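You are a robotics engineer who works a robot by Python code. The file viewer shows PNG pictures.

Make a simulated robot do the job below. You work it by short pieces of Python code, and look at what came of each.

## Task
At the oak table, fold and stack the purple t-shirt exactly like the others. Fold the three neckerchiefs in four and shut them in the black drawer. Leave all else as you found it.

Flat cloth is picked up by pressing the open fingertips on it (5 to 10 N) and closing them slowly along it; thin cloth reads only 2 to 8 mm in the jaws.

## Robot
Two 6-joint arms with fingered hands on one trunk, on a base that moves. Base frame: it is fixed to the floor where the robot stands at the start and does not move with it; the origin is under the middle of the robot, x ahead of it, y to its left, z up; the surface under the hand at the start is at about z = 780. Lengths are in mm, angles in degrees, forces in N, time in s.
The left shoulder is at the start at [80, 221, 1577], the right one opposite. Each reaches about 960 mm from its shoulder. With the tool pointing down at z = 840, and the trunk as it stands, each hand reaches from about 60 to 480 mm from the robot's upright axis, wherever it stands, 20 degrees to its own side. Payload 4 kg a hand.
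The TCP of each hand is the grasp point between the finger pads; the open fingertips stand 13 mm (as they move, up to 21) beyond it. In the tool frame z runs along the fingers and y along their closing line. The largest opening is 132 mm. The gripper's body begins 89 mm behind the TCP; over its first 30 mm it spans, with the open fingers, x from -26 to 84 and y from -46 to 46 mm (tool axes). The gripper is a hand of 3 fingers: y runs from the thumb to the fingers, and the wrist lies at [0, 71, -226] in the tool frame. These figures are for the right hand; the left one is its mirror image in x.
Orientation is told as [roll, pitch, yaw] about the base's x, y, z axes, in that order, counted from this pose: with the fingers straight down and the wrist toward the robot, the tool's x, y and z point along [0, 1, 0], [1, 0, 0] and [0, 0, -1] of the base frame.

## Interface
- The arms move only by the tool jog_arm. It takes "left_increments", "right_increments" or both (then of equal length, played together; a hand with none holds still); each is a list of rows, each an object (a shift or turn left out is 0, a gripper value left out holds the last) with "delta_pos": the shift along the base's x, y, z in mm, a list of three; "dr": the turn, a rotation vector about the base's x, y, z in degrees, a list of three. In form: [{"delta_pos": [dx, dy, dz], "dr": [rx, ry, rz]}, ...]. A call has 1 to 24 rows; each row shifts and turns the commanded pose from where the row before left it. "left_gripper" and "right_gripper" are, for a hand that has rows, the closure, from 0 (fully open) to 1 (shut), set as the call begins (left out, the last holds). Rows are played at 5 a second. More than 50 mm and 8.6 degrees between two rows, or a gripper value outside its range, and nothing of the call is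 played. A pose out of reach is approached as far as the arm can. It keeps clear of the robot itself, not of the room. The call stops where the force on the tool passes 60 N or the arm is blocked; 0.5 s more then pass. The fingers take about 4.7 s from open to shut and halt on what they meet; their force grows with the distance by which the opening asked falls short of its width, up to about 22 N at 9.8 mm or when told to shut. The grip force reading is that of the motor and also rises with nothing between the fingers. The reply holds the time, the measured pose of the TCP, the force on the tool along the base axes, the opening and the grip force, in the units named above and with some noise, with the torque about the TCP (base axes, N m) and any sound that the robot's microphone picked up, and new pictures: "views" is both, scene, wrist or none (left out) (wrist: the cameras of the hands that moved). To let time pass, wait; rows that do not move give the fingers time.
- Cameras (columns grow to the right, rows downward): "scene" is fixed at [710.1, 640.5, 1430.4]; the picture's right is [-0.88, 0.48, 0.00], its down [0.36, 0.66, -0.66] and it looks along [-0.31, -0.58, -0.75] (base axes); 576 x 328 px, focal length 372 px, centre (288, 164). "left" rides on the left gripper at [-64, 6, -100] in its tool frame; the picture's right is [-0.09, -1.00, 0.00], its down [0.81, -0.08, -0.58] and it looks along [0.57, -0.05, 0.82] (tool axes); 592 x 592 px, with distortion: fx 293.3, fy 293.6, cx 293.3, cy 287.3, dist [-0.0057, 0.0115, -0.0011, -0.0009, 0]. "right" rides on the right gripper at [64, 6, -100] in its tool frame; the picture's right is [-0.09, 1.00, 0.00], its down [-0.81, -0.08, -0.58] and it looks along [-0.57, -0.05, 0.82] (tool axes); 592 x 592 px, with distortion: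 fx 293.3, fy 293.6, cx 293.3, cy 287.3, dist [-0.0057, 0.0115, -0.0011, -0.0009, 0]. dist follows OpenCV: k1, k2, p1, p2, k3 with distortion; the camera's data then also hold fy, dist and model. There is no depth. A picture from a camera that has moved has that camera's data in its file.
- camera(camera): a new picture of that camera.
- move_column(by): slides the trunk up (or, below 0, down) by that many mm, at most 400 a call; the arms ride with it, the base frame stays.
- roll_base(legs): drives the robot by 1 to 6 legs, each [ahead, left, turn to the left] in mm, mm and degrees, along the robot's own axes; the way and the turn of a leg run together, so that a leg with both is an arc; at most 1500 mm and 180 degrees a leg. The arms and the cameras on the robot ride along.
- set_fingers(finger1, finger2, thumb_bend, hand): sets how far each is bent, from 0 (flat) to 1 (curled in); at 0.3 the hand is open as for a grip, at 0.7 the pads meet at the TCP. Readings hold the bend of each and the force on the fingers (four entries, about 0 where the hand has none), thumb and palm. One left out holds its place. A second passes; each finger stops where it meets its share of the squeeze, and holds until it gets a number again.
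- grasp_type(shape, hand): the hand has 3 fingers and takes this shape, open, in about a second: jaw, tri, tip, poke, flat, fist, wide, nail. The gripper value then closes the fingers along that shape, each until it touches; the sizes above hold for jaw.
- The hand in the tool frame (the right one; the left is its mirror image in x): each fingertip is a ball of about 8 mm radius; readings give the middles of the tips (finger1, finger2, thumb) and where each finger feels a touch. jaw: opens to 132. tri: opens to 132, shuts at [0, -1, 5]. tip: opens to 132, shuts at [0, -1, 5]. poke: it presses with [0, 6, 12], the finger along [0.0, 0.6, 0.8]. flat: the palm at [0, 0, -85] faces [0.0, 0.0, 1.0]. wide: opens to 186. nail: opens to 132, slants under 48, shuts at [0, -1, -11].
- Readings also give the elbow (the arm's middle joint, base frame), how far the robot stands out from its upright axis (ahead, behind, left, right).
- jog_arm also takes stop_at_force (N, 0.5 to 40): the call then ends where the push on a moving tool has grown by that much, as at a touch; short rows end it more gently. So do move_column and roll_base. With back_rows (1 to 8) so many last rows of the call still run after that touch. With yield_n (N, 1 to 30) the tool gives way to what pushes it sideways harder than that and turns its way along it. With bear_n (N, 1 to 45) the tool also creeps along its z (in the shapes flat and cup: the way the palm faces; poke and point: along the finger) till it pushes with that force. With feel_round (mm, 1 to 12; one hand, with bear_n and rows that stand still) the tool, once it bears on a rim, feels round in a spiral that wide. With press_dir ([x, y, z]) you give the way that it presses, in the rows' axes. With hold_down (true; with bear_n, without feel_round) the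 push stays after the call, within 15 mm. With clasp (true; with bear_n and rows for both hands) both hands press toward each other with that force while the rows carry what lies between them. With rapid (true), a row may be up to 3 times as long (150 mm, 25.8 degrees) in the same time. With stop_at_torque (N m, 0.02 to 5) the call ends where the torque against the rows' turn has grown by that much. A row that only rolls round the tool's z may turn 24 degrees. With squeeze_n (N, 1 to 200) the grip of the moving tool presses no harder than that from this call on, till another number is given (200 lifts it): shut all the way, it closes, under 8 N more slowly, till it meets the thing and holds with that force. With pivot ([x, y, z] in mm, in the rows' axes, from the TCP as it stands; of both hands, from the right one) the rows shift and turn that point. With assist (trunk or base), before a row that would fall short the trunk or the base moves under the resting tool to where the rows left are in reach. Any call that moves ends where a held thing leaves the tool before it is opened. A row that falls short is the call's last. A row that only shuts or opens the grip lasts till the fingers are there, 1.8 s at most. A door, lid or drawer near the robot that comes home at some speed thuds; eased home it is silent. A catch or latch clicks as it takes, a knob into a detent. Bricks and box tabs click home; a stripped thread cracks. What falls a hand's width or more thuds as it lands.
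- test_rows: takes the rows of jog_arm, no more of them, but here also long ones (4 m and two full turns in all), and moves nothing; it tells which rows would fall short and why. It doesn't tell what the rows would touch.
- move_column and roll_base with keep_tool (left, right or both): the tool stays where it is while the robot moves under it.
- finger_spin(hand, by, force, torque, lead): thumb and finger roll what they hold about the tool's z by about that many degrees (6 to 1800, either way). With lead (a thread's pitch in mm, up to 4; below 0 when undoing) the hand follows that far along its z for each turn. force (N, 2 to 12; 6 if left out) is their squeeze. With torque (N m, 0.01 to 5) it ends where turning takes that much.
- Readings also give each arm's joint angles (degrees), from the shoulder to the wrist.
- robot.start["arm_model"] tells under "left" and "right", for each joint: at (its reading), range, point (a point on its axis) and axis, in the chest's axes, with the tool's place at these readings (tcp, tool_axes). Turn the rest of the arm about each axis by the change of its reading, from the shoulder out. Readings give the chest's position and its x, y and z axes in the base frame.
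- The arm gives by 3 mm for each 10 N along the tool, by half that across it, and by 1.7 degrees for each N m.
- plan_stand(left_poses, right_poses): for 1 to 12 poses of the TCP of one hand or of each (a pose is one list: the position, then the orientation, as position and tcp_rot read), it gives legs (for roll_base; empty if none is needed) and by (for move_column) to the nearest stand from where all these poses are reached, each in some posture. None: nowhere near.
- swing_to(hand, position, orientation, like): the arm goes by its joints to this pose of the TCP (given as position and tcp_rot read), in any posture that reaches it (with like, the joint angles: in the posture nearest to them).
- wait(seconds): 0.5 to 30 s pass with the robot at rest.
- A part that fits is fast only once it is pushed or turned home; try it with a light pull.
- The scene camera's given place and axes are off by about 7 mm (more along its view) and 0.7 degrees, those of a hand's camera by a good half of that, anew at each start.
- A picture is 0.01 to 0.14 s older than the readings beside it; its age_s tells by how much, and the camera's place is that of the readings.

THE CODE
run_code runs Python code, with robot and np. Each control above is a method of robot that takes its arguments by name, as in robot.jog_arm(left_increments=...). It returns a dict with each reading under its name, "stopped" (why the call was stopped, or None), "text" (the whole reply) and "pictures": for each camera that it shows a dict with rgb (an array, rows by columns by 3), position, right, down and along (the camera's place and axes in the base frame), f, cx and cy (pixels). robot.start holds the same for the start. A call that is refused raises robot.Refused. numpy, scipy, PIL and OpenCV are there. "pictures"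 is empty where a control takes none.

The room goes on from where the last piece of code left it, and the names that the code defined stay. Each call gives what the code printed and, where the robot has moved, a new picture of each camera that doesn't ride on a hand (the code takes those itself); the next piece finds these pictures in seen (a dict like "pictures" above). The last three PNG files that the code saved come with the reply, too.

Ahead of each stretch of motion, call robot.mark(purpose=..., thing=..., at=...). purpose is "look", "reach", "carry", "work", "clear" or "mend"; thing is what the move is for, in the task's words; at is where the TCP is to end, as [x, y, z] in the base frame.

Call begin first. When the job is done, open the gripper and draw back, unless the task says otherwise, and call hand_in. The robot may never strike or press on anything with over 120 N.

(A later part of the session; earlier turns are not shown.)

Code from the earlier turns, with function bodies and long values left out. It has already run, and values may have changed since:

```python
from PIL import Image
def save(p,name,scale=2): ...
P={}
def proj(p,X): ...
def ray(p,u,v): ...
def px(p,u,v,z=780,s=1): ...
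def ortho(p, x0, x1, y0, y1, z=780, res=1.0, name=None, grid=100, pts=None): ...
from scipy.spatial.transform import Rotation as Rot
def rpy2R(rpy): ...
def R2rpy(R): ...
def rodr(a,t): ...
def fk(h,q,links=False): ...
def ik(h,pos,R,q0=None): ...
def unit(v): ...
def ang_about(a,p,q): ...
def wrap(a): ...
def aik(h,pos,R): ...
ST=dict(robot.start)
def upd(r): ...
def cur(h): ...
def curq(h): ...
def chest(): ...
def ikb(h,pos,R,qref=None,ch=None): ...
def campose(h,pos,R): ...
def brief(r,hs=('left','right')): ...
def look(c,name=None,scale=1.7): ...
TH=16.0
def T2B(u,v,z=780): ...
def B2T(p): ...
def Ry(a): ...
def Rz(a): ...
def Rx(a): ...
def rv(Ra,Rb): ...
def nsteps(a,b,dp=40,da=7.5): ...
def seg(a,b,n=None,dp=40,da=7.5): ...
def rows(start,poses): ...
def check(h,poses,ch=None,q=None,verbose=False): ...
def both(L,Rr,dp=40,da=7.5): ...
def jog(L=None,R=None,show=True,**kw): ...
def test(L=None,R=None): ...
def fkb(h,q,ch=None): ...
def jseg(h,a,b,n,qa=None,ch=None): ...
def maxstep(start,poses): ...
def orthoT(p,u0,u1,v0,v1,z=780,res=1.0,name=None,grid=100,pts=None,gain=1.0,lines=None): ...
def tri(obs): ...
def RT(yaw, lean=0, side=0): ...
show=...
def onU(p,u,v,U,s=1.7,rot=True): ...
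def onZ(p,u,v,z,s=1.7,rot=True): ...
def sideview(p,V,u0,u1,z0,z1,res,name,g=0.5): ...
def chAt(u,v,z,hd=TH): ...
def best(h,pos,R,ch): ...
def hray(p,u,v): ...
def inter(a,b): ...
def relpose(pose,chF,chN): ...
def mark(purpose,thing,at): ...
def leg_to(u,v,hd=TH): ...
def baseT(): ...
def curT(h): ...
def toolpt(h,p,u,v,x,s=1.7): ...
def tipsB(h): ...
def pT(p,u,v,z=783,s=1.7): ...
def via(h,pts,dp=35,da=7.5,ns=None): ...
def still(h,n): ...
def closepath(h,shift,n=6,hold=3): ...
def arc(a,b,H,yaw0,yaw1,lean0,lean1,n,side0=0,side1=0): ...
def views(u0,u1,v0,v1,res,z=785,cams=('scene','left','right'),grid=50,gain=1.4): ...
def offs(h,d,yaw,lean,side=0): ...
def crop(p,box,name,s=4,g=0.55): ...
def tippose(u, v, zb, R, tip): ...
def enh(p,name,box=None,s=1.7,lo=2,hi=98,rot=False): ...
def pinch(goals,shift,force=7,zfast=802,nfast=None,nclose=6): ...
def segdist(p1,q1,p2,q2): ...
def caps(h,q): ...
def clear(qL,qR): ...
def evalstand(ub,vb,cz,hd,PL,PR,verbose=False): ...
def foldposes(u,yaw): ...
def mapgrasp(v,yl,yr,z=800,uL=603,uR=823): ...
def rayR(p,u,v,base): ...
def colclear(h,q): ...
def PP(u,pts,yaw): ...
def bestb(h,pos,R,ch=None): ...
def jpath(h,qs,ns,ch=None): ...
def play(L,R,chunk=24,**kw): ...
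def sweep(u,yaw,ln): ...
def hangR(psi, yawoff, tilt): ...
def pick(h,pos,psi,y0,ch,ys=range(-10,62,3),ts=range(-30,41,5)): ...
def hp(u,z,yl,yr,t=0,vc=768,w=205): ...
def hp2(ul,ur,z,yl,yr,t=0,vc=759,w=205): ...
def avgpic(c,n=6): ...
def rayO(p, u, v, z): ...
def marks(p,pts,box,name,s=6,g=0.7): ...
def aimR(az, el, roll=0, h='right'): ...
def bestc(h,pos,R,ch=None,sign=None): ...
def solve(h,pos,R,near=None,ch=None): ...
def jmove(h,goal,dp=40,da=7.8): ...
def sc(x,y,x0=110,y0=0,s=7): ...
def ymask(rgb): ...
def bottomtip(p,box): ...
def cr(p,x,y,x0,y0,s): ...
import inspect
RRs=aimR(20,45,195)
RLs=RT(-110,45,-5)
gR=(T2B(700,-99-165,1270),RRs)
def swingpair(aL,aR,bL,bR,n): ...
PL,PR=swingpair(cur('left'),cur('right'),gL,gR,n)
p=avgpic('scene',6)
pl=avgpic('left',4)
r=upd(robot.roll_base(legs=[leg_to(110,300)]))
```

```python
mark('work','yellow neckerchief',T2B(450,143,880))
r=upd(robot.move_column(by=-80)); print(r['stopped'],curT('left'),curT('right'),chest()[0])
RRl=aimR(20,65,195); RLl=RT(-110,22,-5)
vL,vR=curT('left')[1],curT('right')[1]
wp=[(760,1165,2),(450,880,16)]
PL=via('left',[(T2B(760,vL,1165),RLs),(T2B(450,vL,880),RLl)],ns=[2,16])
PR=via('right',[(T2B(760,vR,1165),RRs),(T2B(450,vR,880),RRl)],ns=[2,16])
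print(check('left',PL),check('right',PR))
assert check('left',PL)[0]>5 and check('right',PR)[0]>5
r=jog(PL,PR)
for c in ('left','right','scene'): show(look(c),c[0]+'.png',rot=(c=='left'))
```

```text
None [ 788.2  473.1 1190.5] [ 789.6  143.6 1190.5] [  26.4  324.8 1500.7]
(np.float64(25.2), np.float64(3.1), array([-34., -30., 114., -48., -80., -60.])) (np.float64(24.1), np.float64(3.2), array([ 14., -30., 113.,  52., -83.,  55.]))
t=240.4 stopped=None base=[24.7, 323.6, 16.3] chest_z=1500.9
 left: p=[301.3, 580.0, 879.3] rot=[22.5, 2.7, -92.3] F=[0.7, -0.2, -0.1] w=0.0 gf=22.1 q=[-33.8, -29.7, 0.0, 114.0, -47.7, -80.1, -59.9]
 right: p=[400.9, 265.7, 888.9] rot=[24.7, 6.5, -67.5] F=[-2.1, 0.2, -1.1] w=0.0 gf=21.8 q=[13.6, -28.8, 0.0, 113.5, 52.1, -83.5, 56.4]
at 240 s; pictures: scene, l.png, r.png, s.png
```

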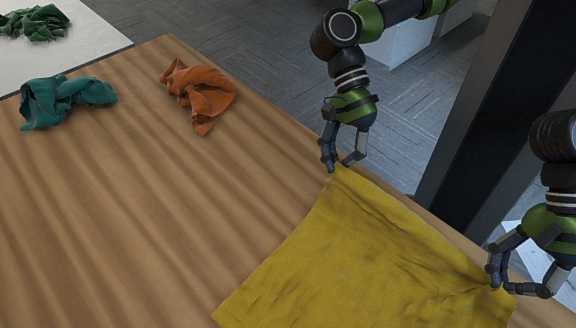

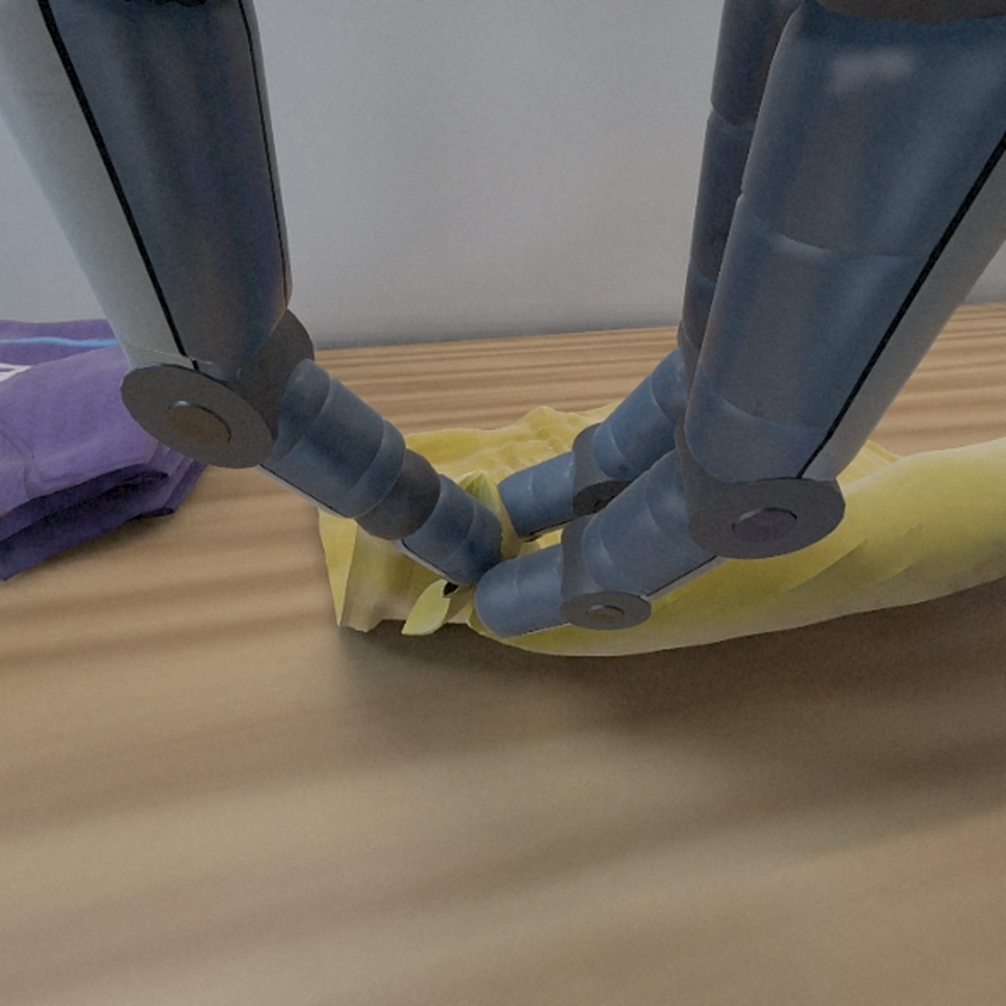

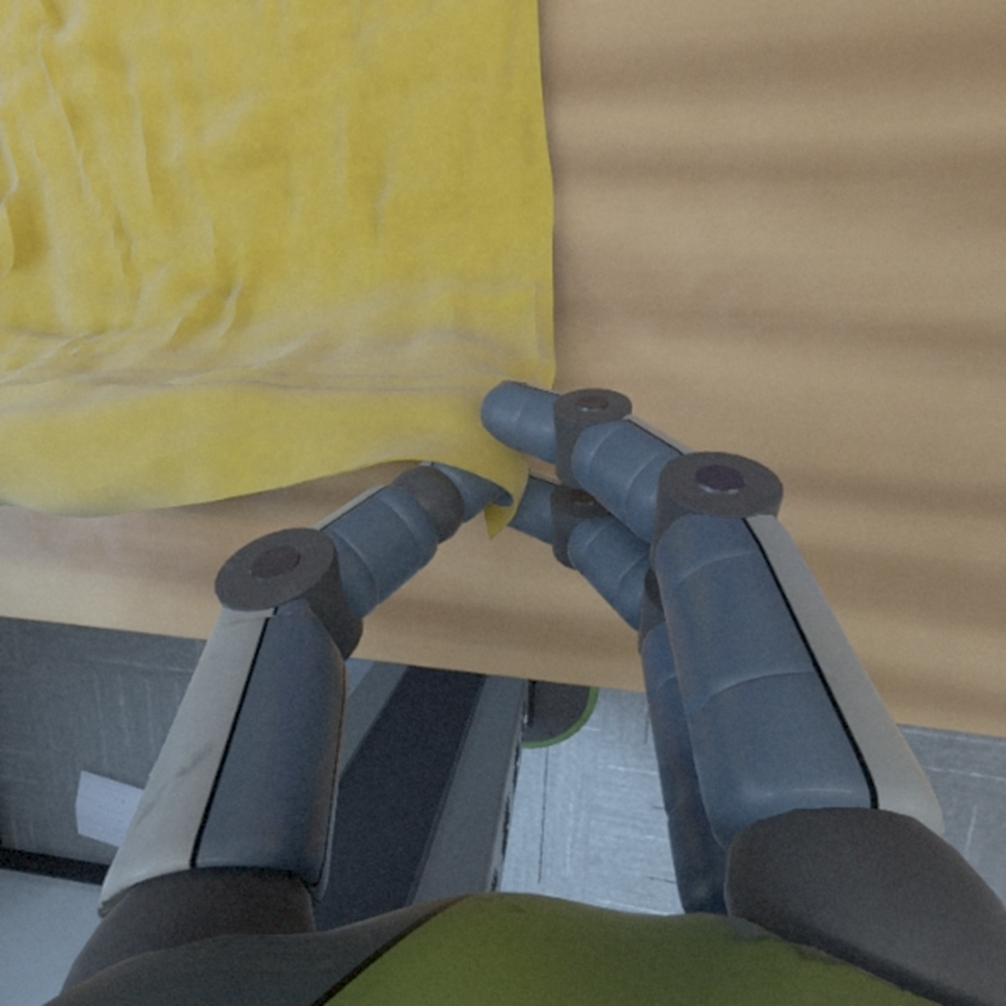

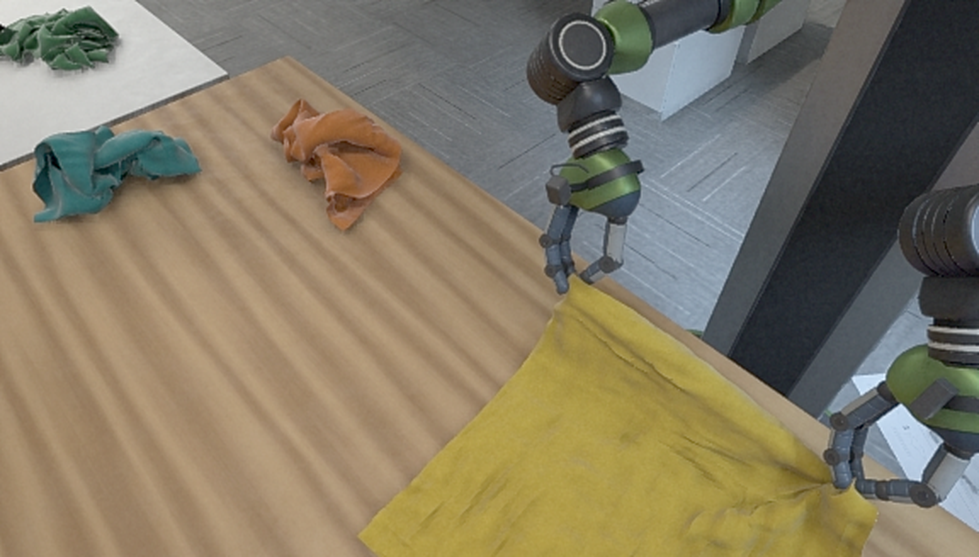

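```python
r=robot.camera(camera='right'); print([k for k in r.keys()]); 
p=r['pictures']['right']; print(p['position'], B2T(p['position']))
T,R=cur('right'); print(T+R@np.array([64,6,-100]))
views(330,900,50,650,0.6,z=783)
```

```text
['stopped', 'text', 'taken', 'pictures']
[ 423.8  253.6 1004.9] [ 477.28434017  126.96085469 1004.9       ]
[ 423.38829478  254.15348685 1005.05917799]
at 240 s; pictures: o_scene.png, o_left.png, o_right.png
```

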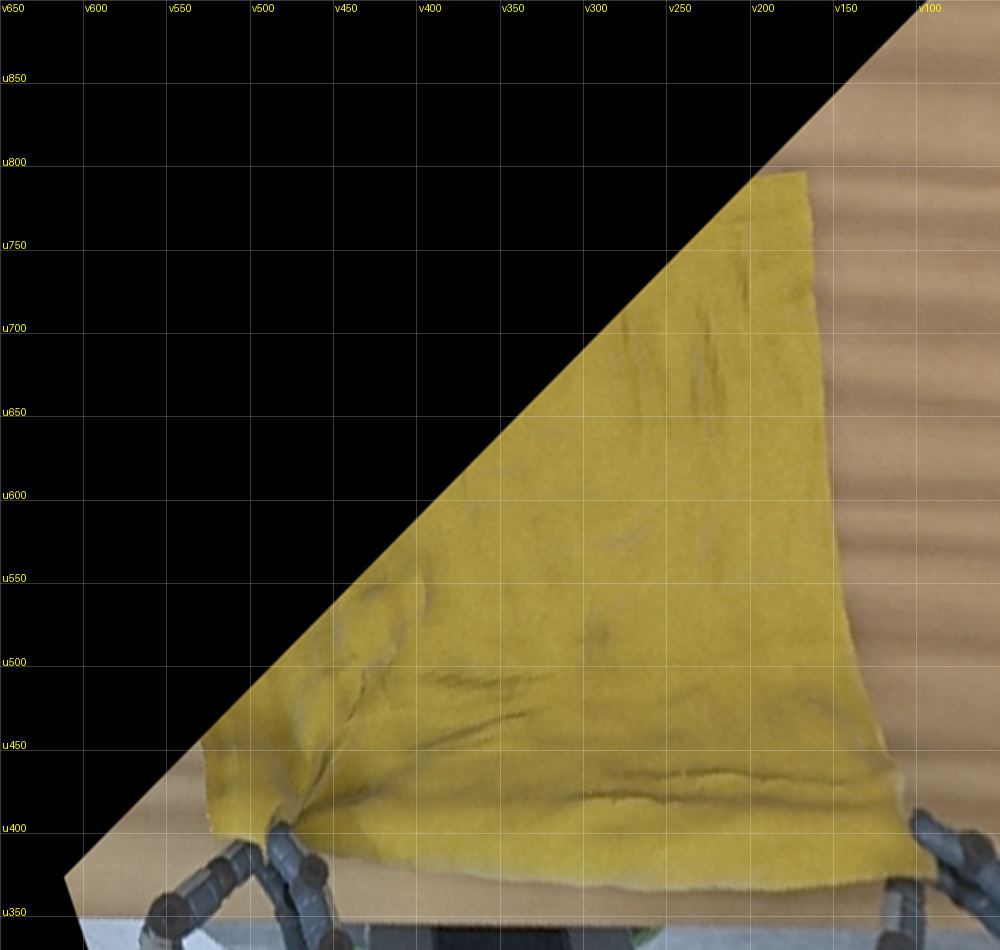

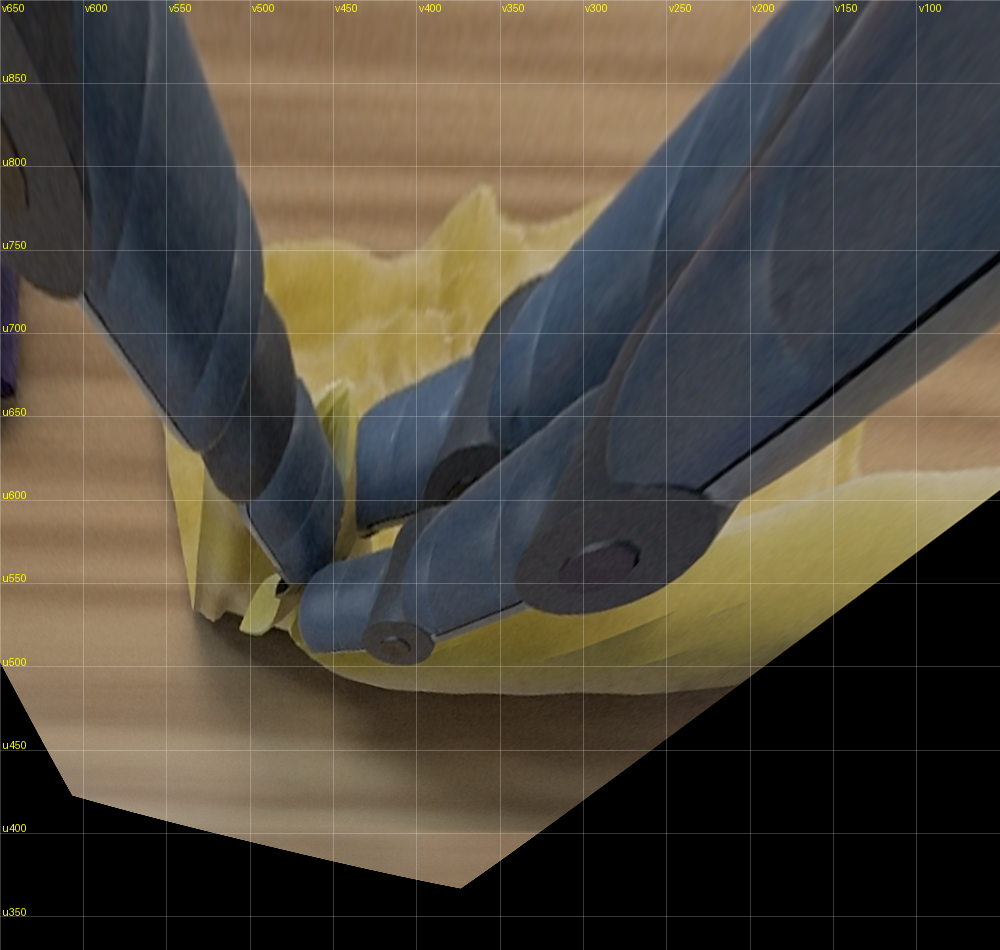

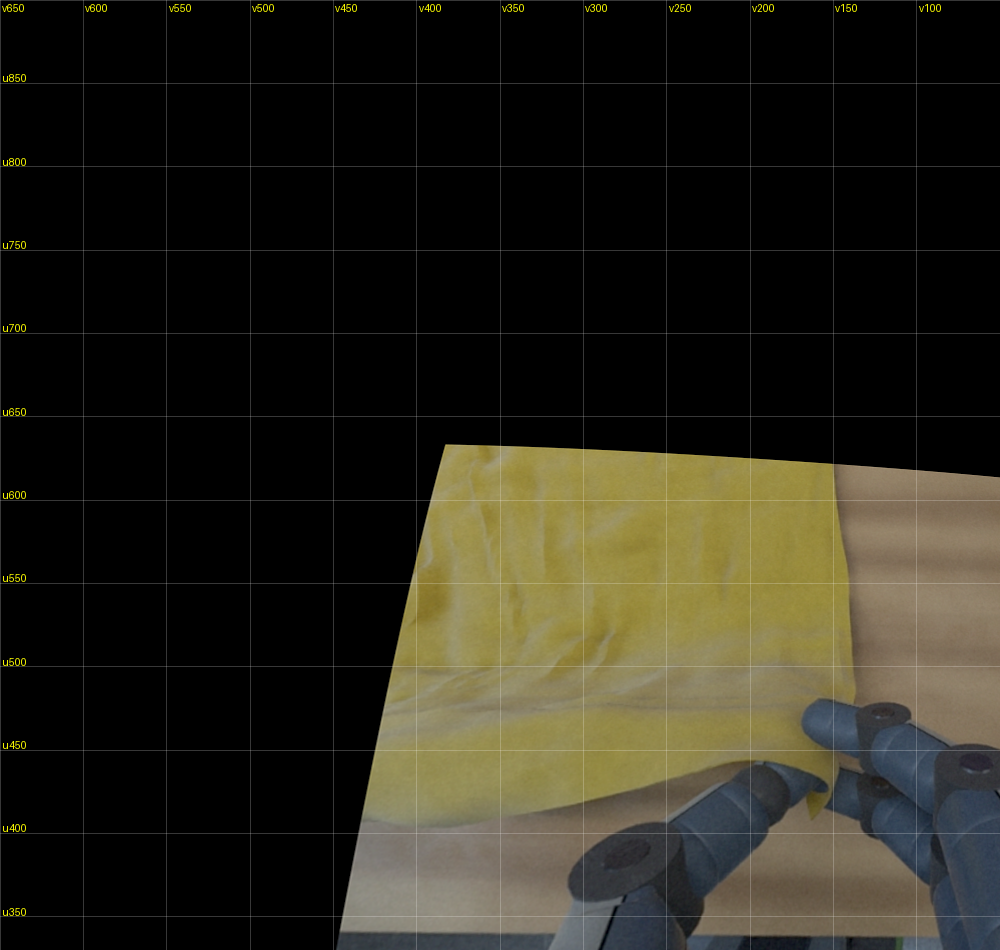

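```python
print(curT('left'),curT('right'))
ch=chest()
for c in [(20,60,195),(40,60,195),(40,50,180),(50,50,180),(60,50,180),(60,40,180),(70,40,180),(50,60,180),(60,60,195),(70,45,200),(80,40,200)]:
    out=[]
    for (u,v,z) in [(600,160,950),(720,175,880),(783,179,803)]:
        q,m=best('right',T2B(u,v,z),aimR(*c),ch); out.append(round(m))
    R=Rz(-TH)@aimR(*c)
    print(c,out,np.round(q),'x',np.round(R[:,0],2),'y',np.round(R[:,1],2))
for c in [(-110,22,-5),(-95,25,0),(-130,25,-5)]:
    print(c,[round(best('left',T2B(u,v,z),RT(*c),ch)[1]) for (u,v,z) in [(570,490,950),(690,503,880),(748,509,803)]])
print({k:v for k,v in ST.items() if 'short' in k or 'note' in k})
print(list(ST.keys()))
```

```text
[449.5 474.5 879.3] [458.6 144.9 888.9]
(20, 60, 195) [32, 43, 25] [  2.  31.  27.  65. -58.  35.] x [0.87 0.04 0.48] y [ 0.12 -0.98 -0.13]
(40, 60, 195) [13, 26, -99] [0. 0. 0. 0. 0. 0.] x [0.81 0.34 0.48] y [ 0.45 -0.88 -0.13]
(40, 50, 180) [10, 24, -99] [0. 0. 0. 0. 0. 0.] x [0.59 0.49 0.64] y [ 0.64 -0.77  0.  ]
(50, 50, 180) [2, 17, -99] [0. 0. 0. 0. 0. 0.] x [0.49 0.59 0.64] y [ 0.77 -0.64  0.  ]
(60, 50, 180) [-6, 12, -99] [0. 0. 0. 0. 0. 0.] x [0.38 0.66 0.64] y [ 0.87 -0.5   0.  ]
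(60, 40, 180) [-4, 14, -99] [0. 0. 0. 0. 0. 0.] x [0.32 0.56 0.77] y [ 0.87 -0.5   0.  ]
(70, 40, 180) [-11, -99, -99] [0. 0. 0. 0. 0. 0.] x [0.22 0.6  0.77] y [ 0.94 -0.34  0.  ]
(50, 60, 180) [-1, 15, -99] [0. 0. 0. 0. 0. 0.] x [0.56 0.66 0.5 ] y [ 0.77 -0.64  0.  ]
(60, 60, 195) [-3, 14, -99] [0. 0. 0. 0. 0. 0.] x [0.64 0.6  0.48] y [ 0.72 -0.68 -0.13]
(70, 45, 200) [-8, -99, -99] [0. 0. 0. 0. 0. 0.] x [0.55 0.51 0.66] y [ 0.8  -0.55 -0.24]
(80, 40, 200) [-14, -99, -99] [0. 0. 0. 0. 0. 0.] x [0.44 0.54 0.72] y [ 0.89 -0.38 -0.26]
(-110, 22, -5) [32, 48, 52]
(-95, 25, 0) [25, 39, 47]
(-130, 25, -5) [31, 59, 55]
{}
['stopped', 'text', 'time', 'left_position', 'left_tcp_rot', 'left_ft_force', 'left_wrist_torque', 'left_gripper_width', 'left_gripper_force', 'left_shape', 'left_bend', 'left_finger forces', 'left_fingertips', 'left_joint angles', 'left_elbow', 'right_position', 'right_tcp_rot', 'right_ft_force', 'right_wrist_torque', 'right_gripper_width', 'right_gripper_force', 'right_shape', 'right_bend', 'right_finger forces', 'right_fingertips', 'right_joint angles', 'right_elbow', 'trunk travel left (down, up)', 'robot x, y, heading', 'stands out', 'chest position', 'chest axes', 'pictures', 'arm_model', "left joints allow a turn about the tool's z of", "right joints allow a turn about the tool's z of", 'right hand out of reach, approached as far as the arm can', 'left_mean force', 'right_mean force', 'left hand out of reach, approached as far as the arm can', 'stopped in row 4 (left hand)', 'right_touch', 'left_touch']
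at 240 s; pictures: none, as the robot has not moved
```

```python
_jog0=jog
def jog(L=None,R=None,show=True,**kw):
    r=_jog0(L,R,show=show,**kw)
    for k in r:
        if 'out of reach' in k or 'stopped in' in k or 'short' in k: print('!!',k,r[k])
    return r
def curve(h,pts,n,Rs=None):
    # smooth path through table points; orientation slerped through Rs
    from scipy.interpolate import CubicSpline
    Pn=np.array([curT(h)]+[np.array(p,float) for p in pts]); s=np.r_[0,np.cumsum(np.linalg.norm(np.diff(Pn,axis=0),axis=1))]; s/=s[-1]
    cs=CubicSpline(s,Pn,bc_type='natural'); from scipy.spatial.transform import Slerp
    if not isinstance(Rs,list): sl=Slerp([0,1],Rot.from_matrix([cur(h)[1],Rs]))
    else: sl=Slerp(s,Rot.from_matrix([cur(h)[1]]+Rs))
    return [(T2B(*cs(i/n)),sl(i/n).as_matrix()) for i in range(1,n+1)]
PL=curve('left',[(495,482,930),(585,492,955)],7,RT(-110,22,-5))
PR=curve('right',[(520,152,932),(618,162,955)],7,aimR(28,58,195))
print(check('left',PL),check('right',PR),[round(np.linalg.norm(a[0]-b[0])) for a,b in zip(PL,PR)])
mark('work','yellow neckerchief',T2B(783,179,803))
r=jog(PL,PR)
views(400,900,100,650,0.55,z=783)
show(P['left'],'l.png',rot=True)
```

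```text
(np.float64(27.7), np.float64(5.5), array([-16., -12., 114., -42., -80., -86.])) (np.float64(25.0), np.float64(3.8), array([  8.,  -5., 104.,  55., -90.,  62.])) [330, 331, 331, 331, 331, 332, 332]
t=243.1 stopped=None base=[24.7, 323.6, 16.3] chest_z=1500.9
 left: p=[427.7, 633.6, 955.2] rot=[22.4, 2.6, -92.7] F=[-0.2, -1.5, -0.2] w=0.0 gf=22.1 q=[-16.4, -12.3, 0.0, 114.3, -42.2, -80.0, -85.5]
 right: p=[550.2, 326.2, 954.2] rot=[31.4, 7.8, -59.0] F=[-2.5, 0.1, -1.1] w=0.0 gf=22.0 q=[8.0, -6.2, 0.0, 104.5, 55.5, -89.7, 61.6]
at 243 s; pictures: scene, o_left.png, o_right.png, l.png
```

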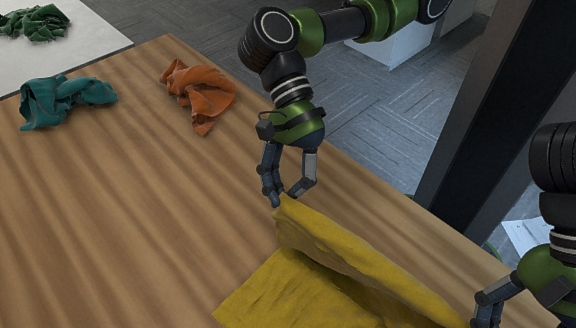

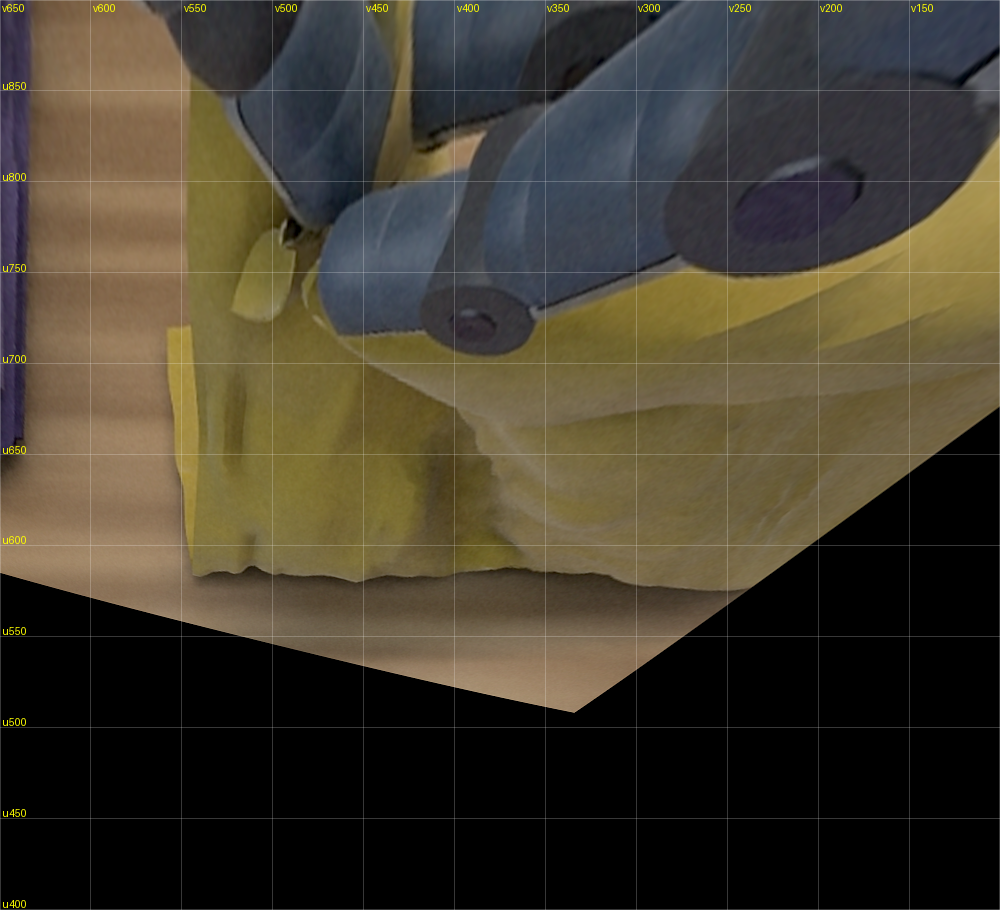

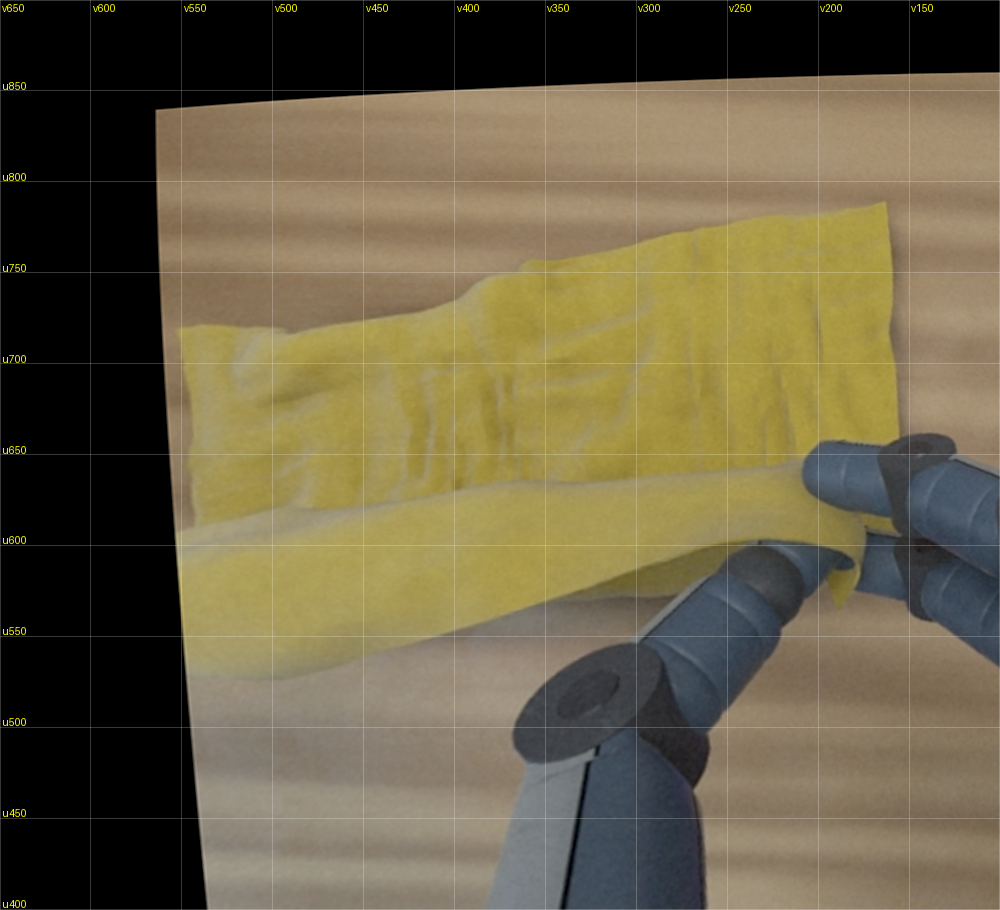

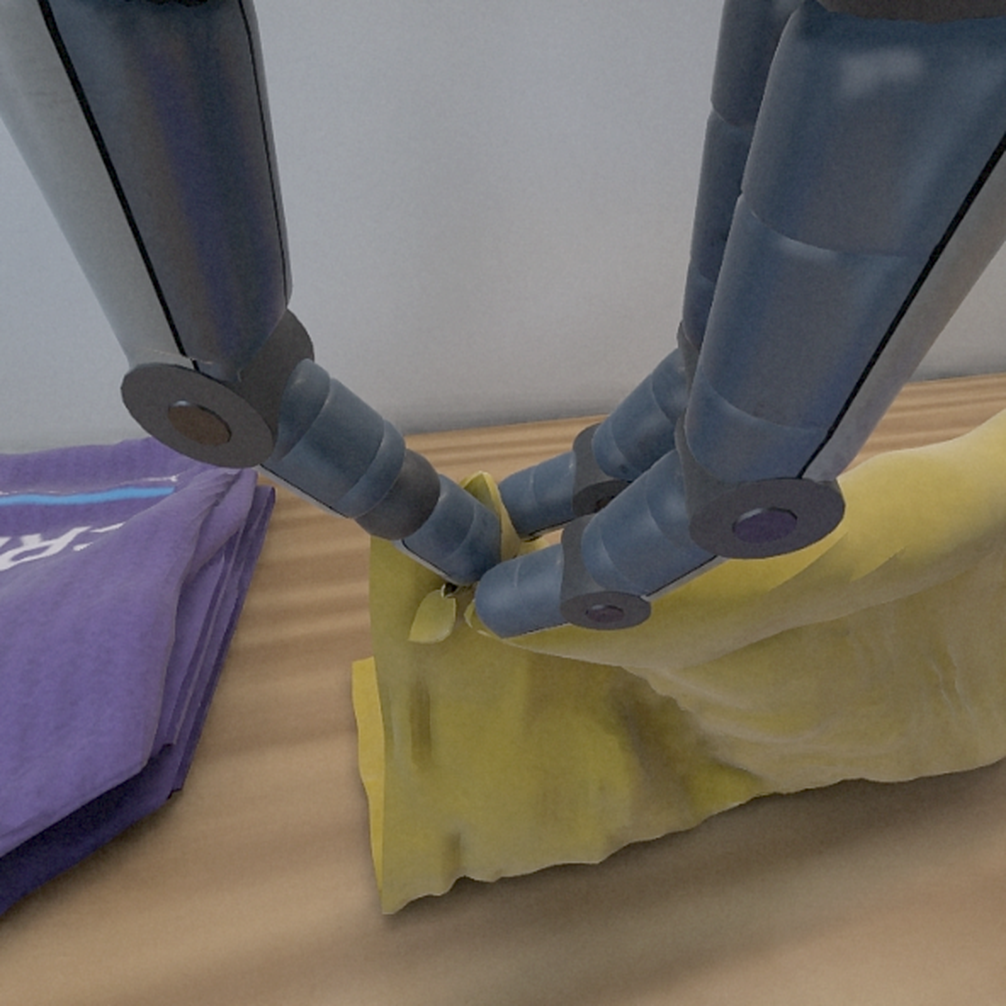

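```python
p=avgpic('scene',6); crop(p,(330,180,576,328),'s.png',4,0.7)
pl=avgpic('left',6); crop(pl,(240,150,440,330),'l.png',5,0.6)
Image.open('l.png').rotate(180).save('l.png')
pr=avgpic('right',4); show(pr,'r.png',rot=False)
```

```text
at 243 s; pictures: s.png, l.png, r.png
```

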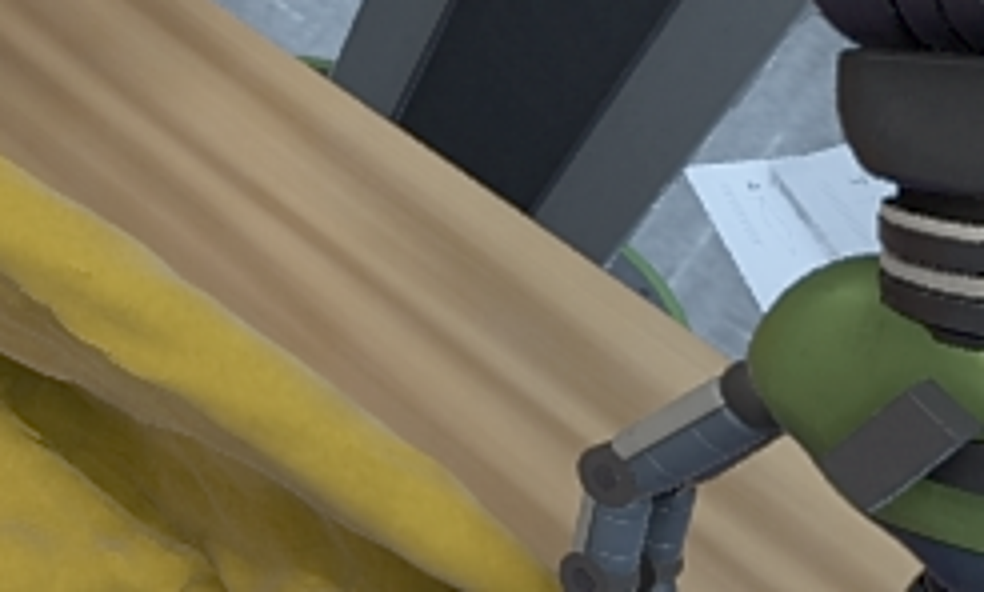

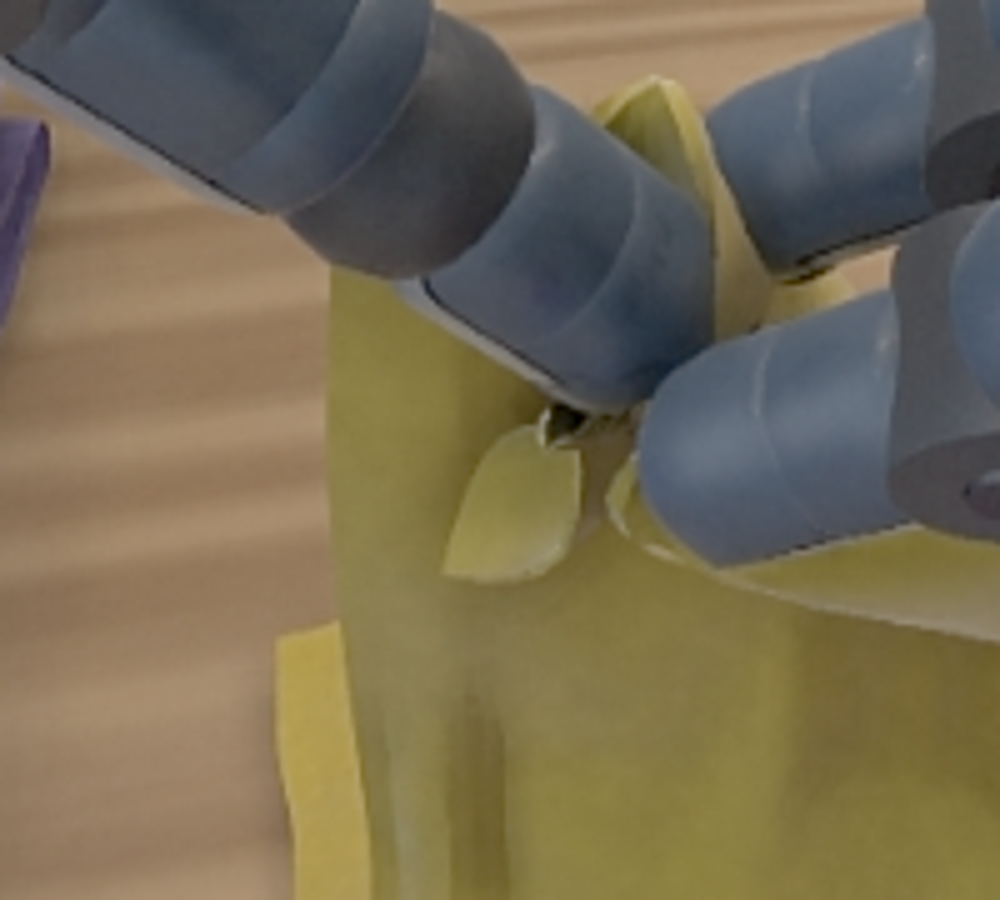

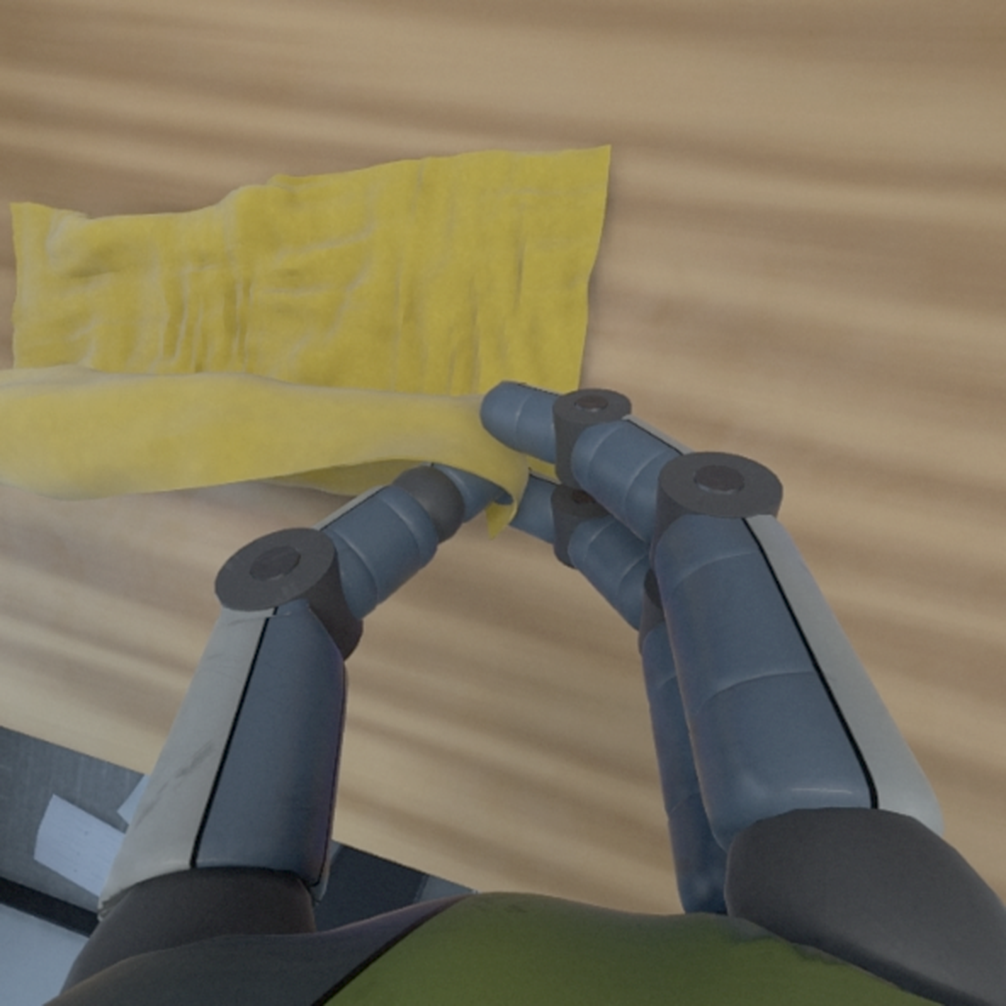

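```python
best_=[]
for uh in (570,590,610):
  for cR in [(20,35,195),(25,25,195),(20,45,200)]:
    print(uh,cR,round(best('right',T2B(uh,140,1200),aimR(*cR),chest())[1]),end=' | ')
  for cL in [(-110,45,-5),(-100,55,0)]:
    print(cL,round(best('left',T2B(uh,466,1152),RT(*cL),chest())[1]),end=' | ')
  print()
PL=curve('left',[(590,466,1155)],9,RT(-105,48,-3))
PR=curve('right',[(590,140,1203)],9,aimR(22,35,197))
print(check('left',PL),check('right',PR),[round(np.linalg.norm(a[0]-b[0])) for a,b in zip(PL,PR)])
assert min(check('left',PL)[0],check('right',PR)[0])>3
mark('mend','yellow neckerchief',PR[-1][0])
r=jog(PL,PR)
for c in ('left','right','scene'): show(look(c),c[0]+'.png',rot=(c=='left'))
```

```text
570 (20, 35, 195) 4 | 570 (25, 25, 195) 8 | 570 (20, 45, 200) 3 | (-110, 45, -5) 6 | (-100, 55, 0) 8 | 
590 (20, 35, 195) 6 | 590 (25, 25, 195) 11 | 590 (20, 45, 200) 6 | (-110, 45, -5) 8 | (-100, 55, 0) 11 | 
610 (20, 35, 195) 9 | 610 (25, 25, 195) 13 | 610 (20, 45, 200) 9 | (-110, 45, -5) 11 | (-100, 55, 0) 13 | 
(np.float64(8.5), np.float64(3.3), array([-29., -13., 138., -58., -90., -77.])) (np.float64(6.9), np.float64(4.7), array([ 18., -10., 140.,  71., -93.,  76.])) [330, 330, 329, 329, 329, 329, 329, 329, 330]
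t=246.3 stopped=None base=[24.7, 323.6, 16.3] chest_z=1500.9
 left: p=[438.4, 610.1, 1154.2] rot=[47.4, 7.9, -84.0] F=[-0.7, -1.9, -0.5] w=0.0 gf=21.8 q=[-29.2, -13.2, 0.0, 139.0, -58.6, -90.1, -76.3]
 right: p=[528.2, 297.1, 1202.7] rot=[53.7, 13.8, -61.6] F=[-3.1, 0.0, -3.3] w=0.0 gf=21.8 q=[18.9, -10.6, 0.0, 140.6, 71.5, -93.9, 75.7]
at 248 s; pictures: scene, l.png, r.png, s.png
```

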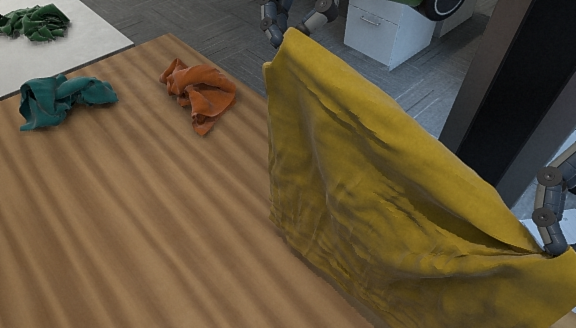

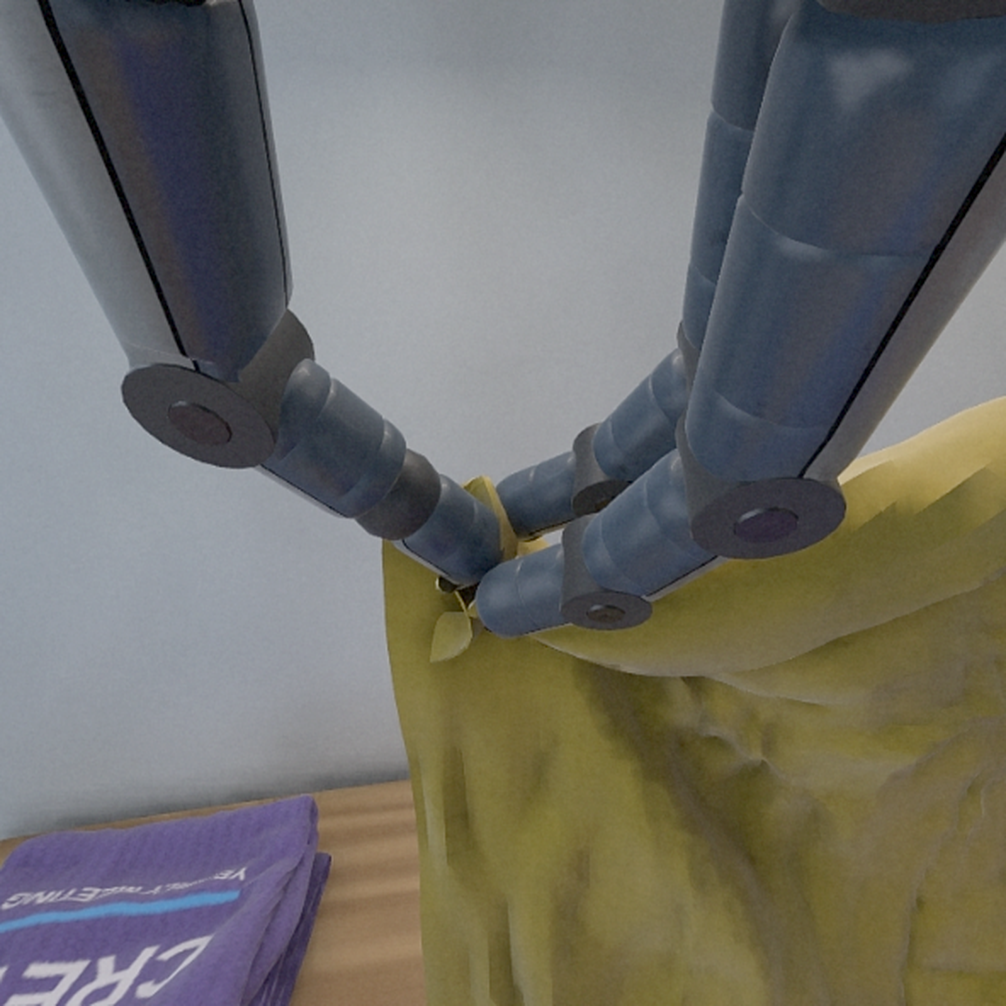

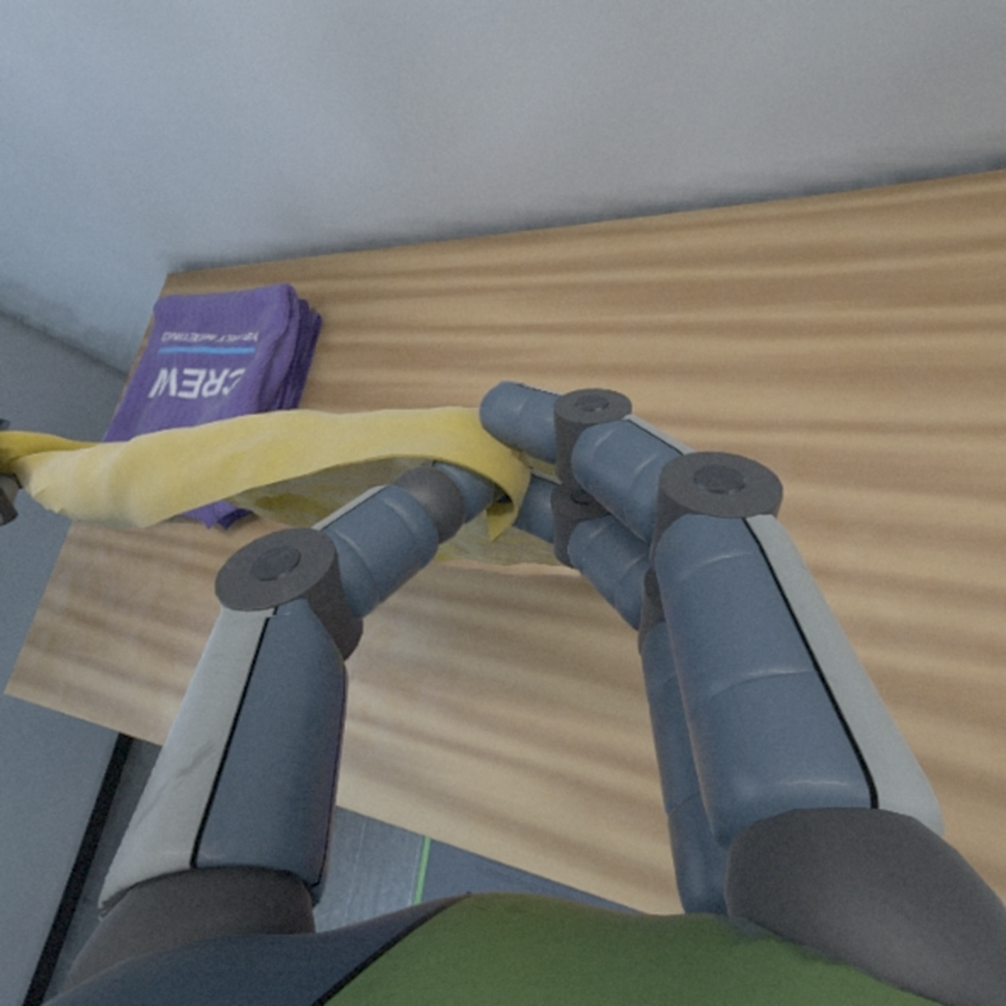

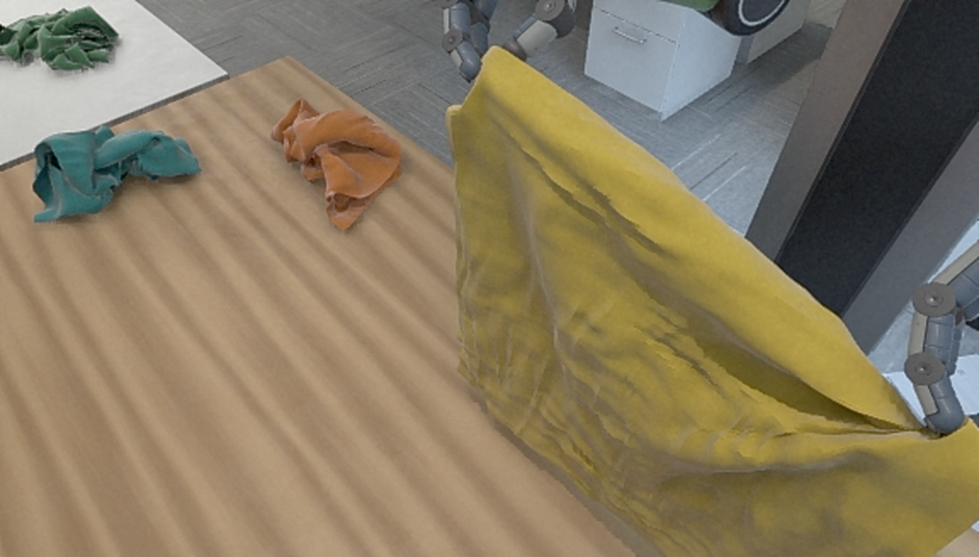

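```python
RLe=RT(-105,38,-3); RRe=aimR(15,50,200)
for u,z in [(850,900),(850,860),(830,850),(820,840)]:
    print(u,z,round(best('left',T2B(u,466,z-25),RLe,chest())[1]),round(best('right',T2B(u,140,z),RRe,chest())[1]))
PL=via('left',[(T2B(615,466,1138),RT(-105,48,-3)),(T2B(835,466,912),RLe),(T2B(825,466,850),RLe)],ns=[2,11,3])
PR=via('right',[(T2B(615,140,1186),aimR(22,35,197)),(T2B(835,140,960),RRe),(T2B(815,140,875),RRe)],ns=[2,11,3])
print(check('left',PL),check('right',PR))
assert min(check('left',PL)[0],check('right',PR)[0])>3
mark('mend','yellow neckerchief',PR[-1][0])
r=jog(PL[:13],PR[:13])
views(450,950,50,600,0.55,z=783,cams=('scene','right'))
show(look('scene'),'s.png',rot=False)
```

```text
850 900 41 46
850 860 -99 28
830 850 25 34
820 840 25 34
(np.float64(11.1), np.float64(10.2), array([-14.,  25.,  44., -65., -53., -41.])) (np.float64(9.6), np.float64(8.7), array([  6.,  21.,  52.,  69., -59.,  43.]))
t=251.1 stopped=None base=[24.7, 323.6, 16.3] chest_z=1500.9
 left: p=[672.9, 678.3, 911.7] rot=[37.9, 6.3, -85.8] F=[-0.1, -1.2, -0.4] w=0.0 gf=22.1 q=[-13.9, 20.5, 0.0, 62.4, -56.9, -59.3, -55.3]
 right: p=[763.1, 364.2, 959.3] rot=[38.3, 12.7, -74.7] F=[-4.0, 1.0, -2.2] w=0.0 gf=21.9 q=[6.0, 19.2, 0.0, 70.3, 61.1, -65.8, 59.6]
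at 252 s; pictures: scene, o_scene.png, o_right.png, s.png
```

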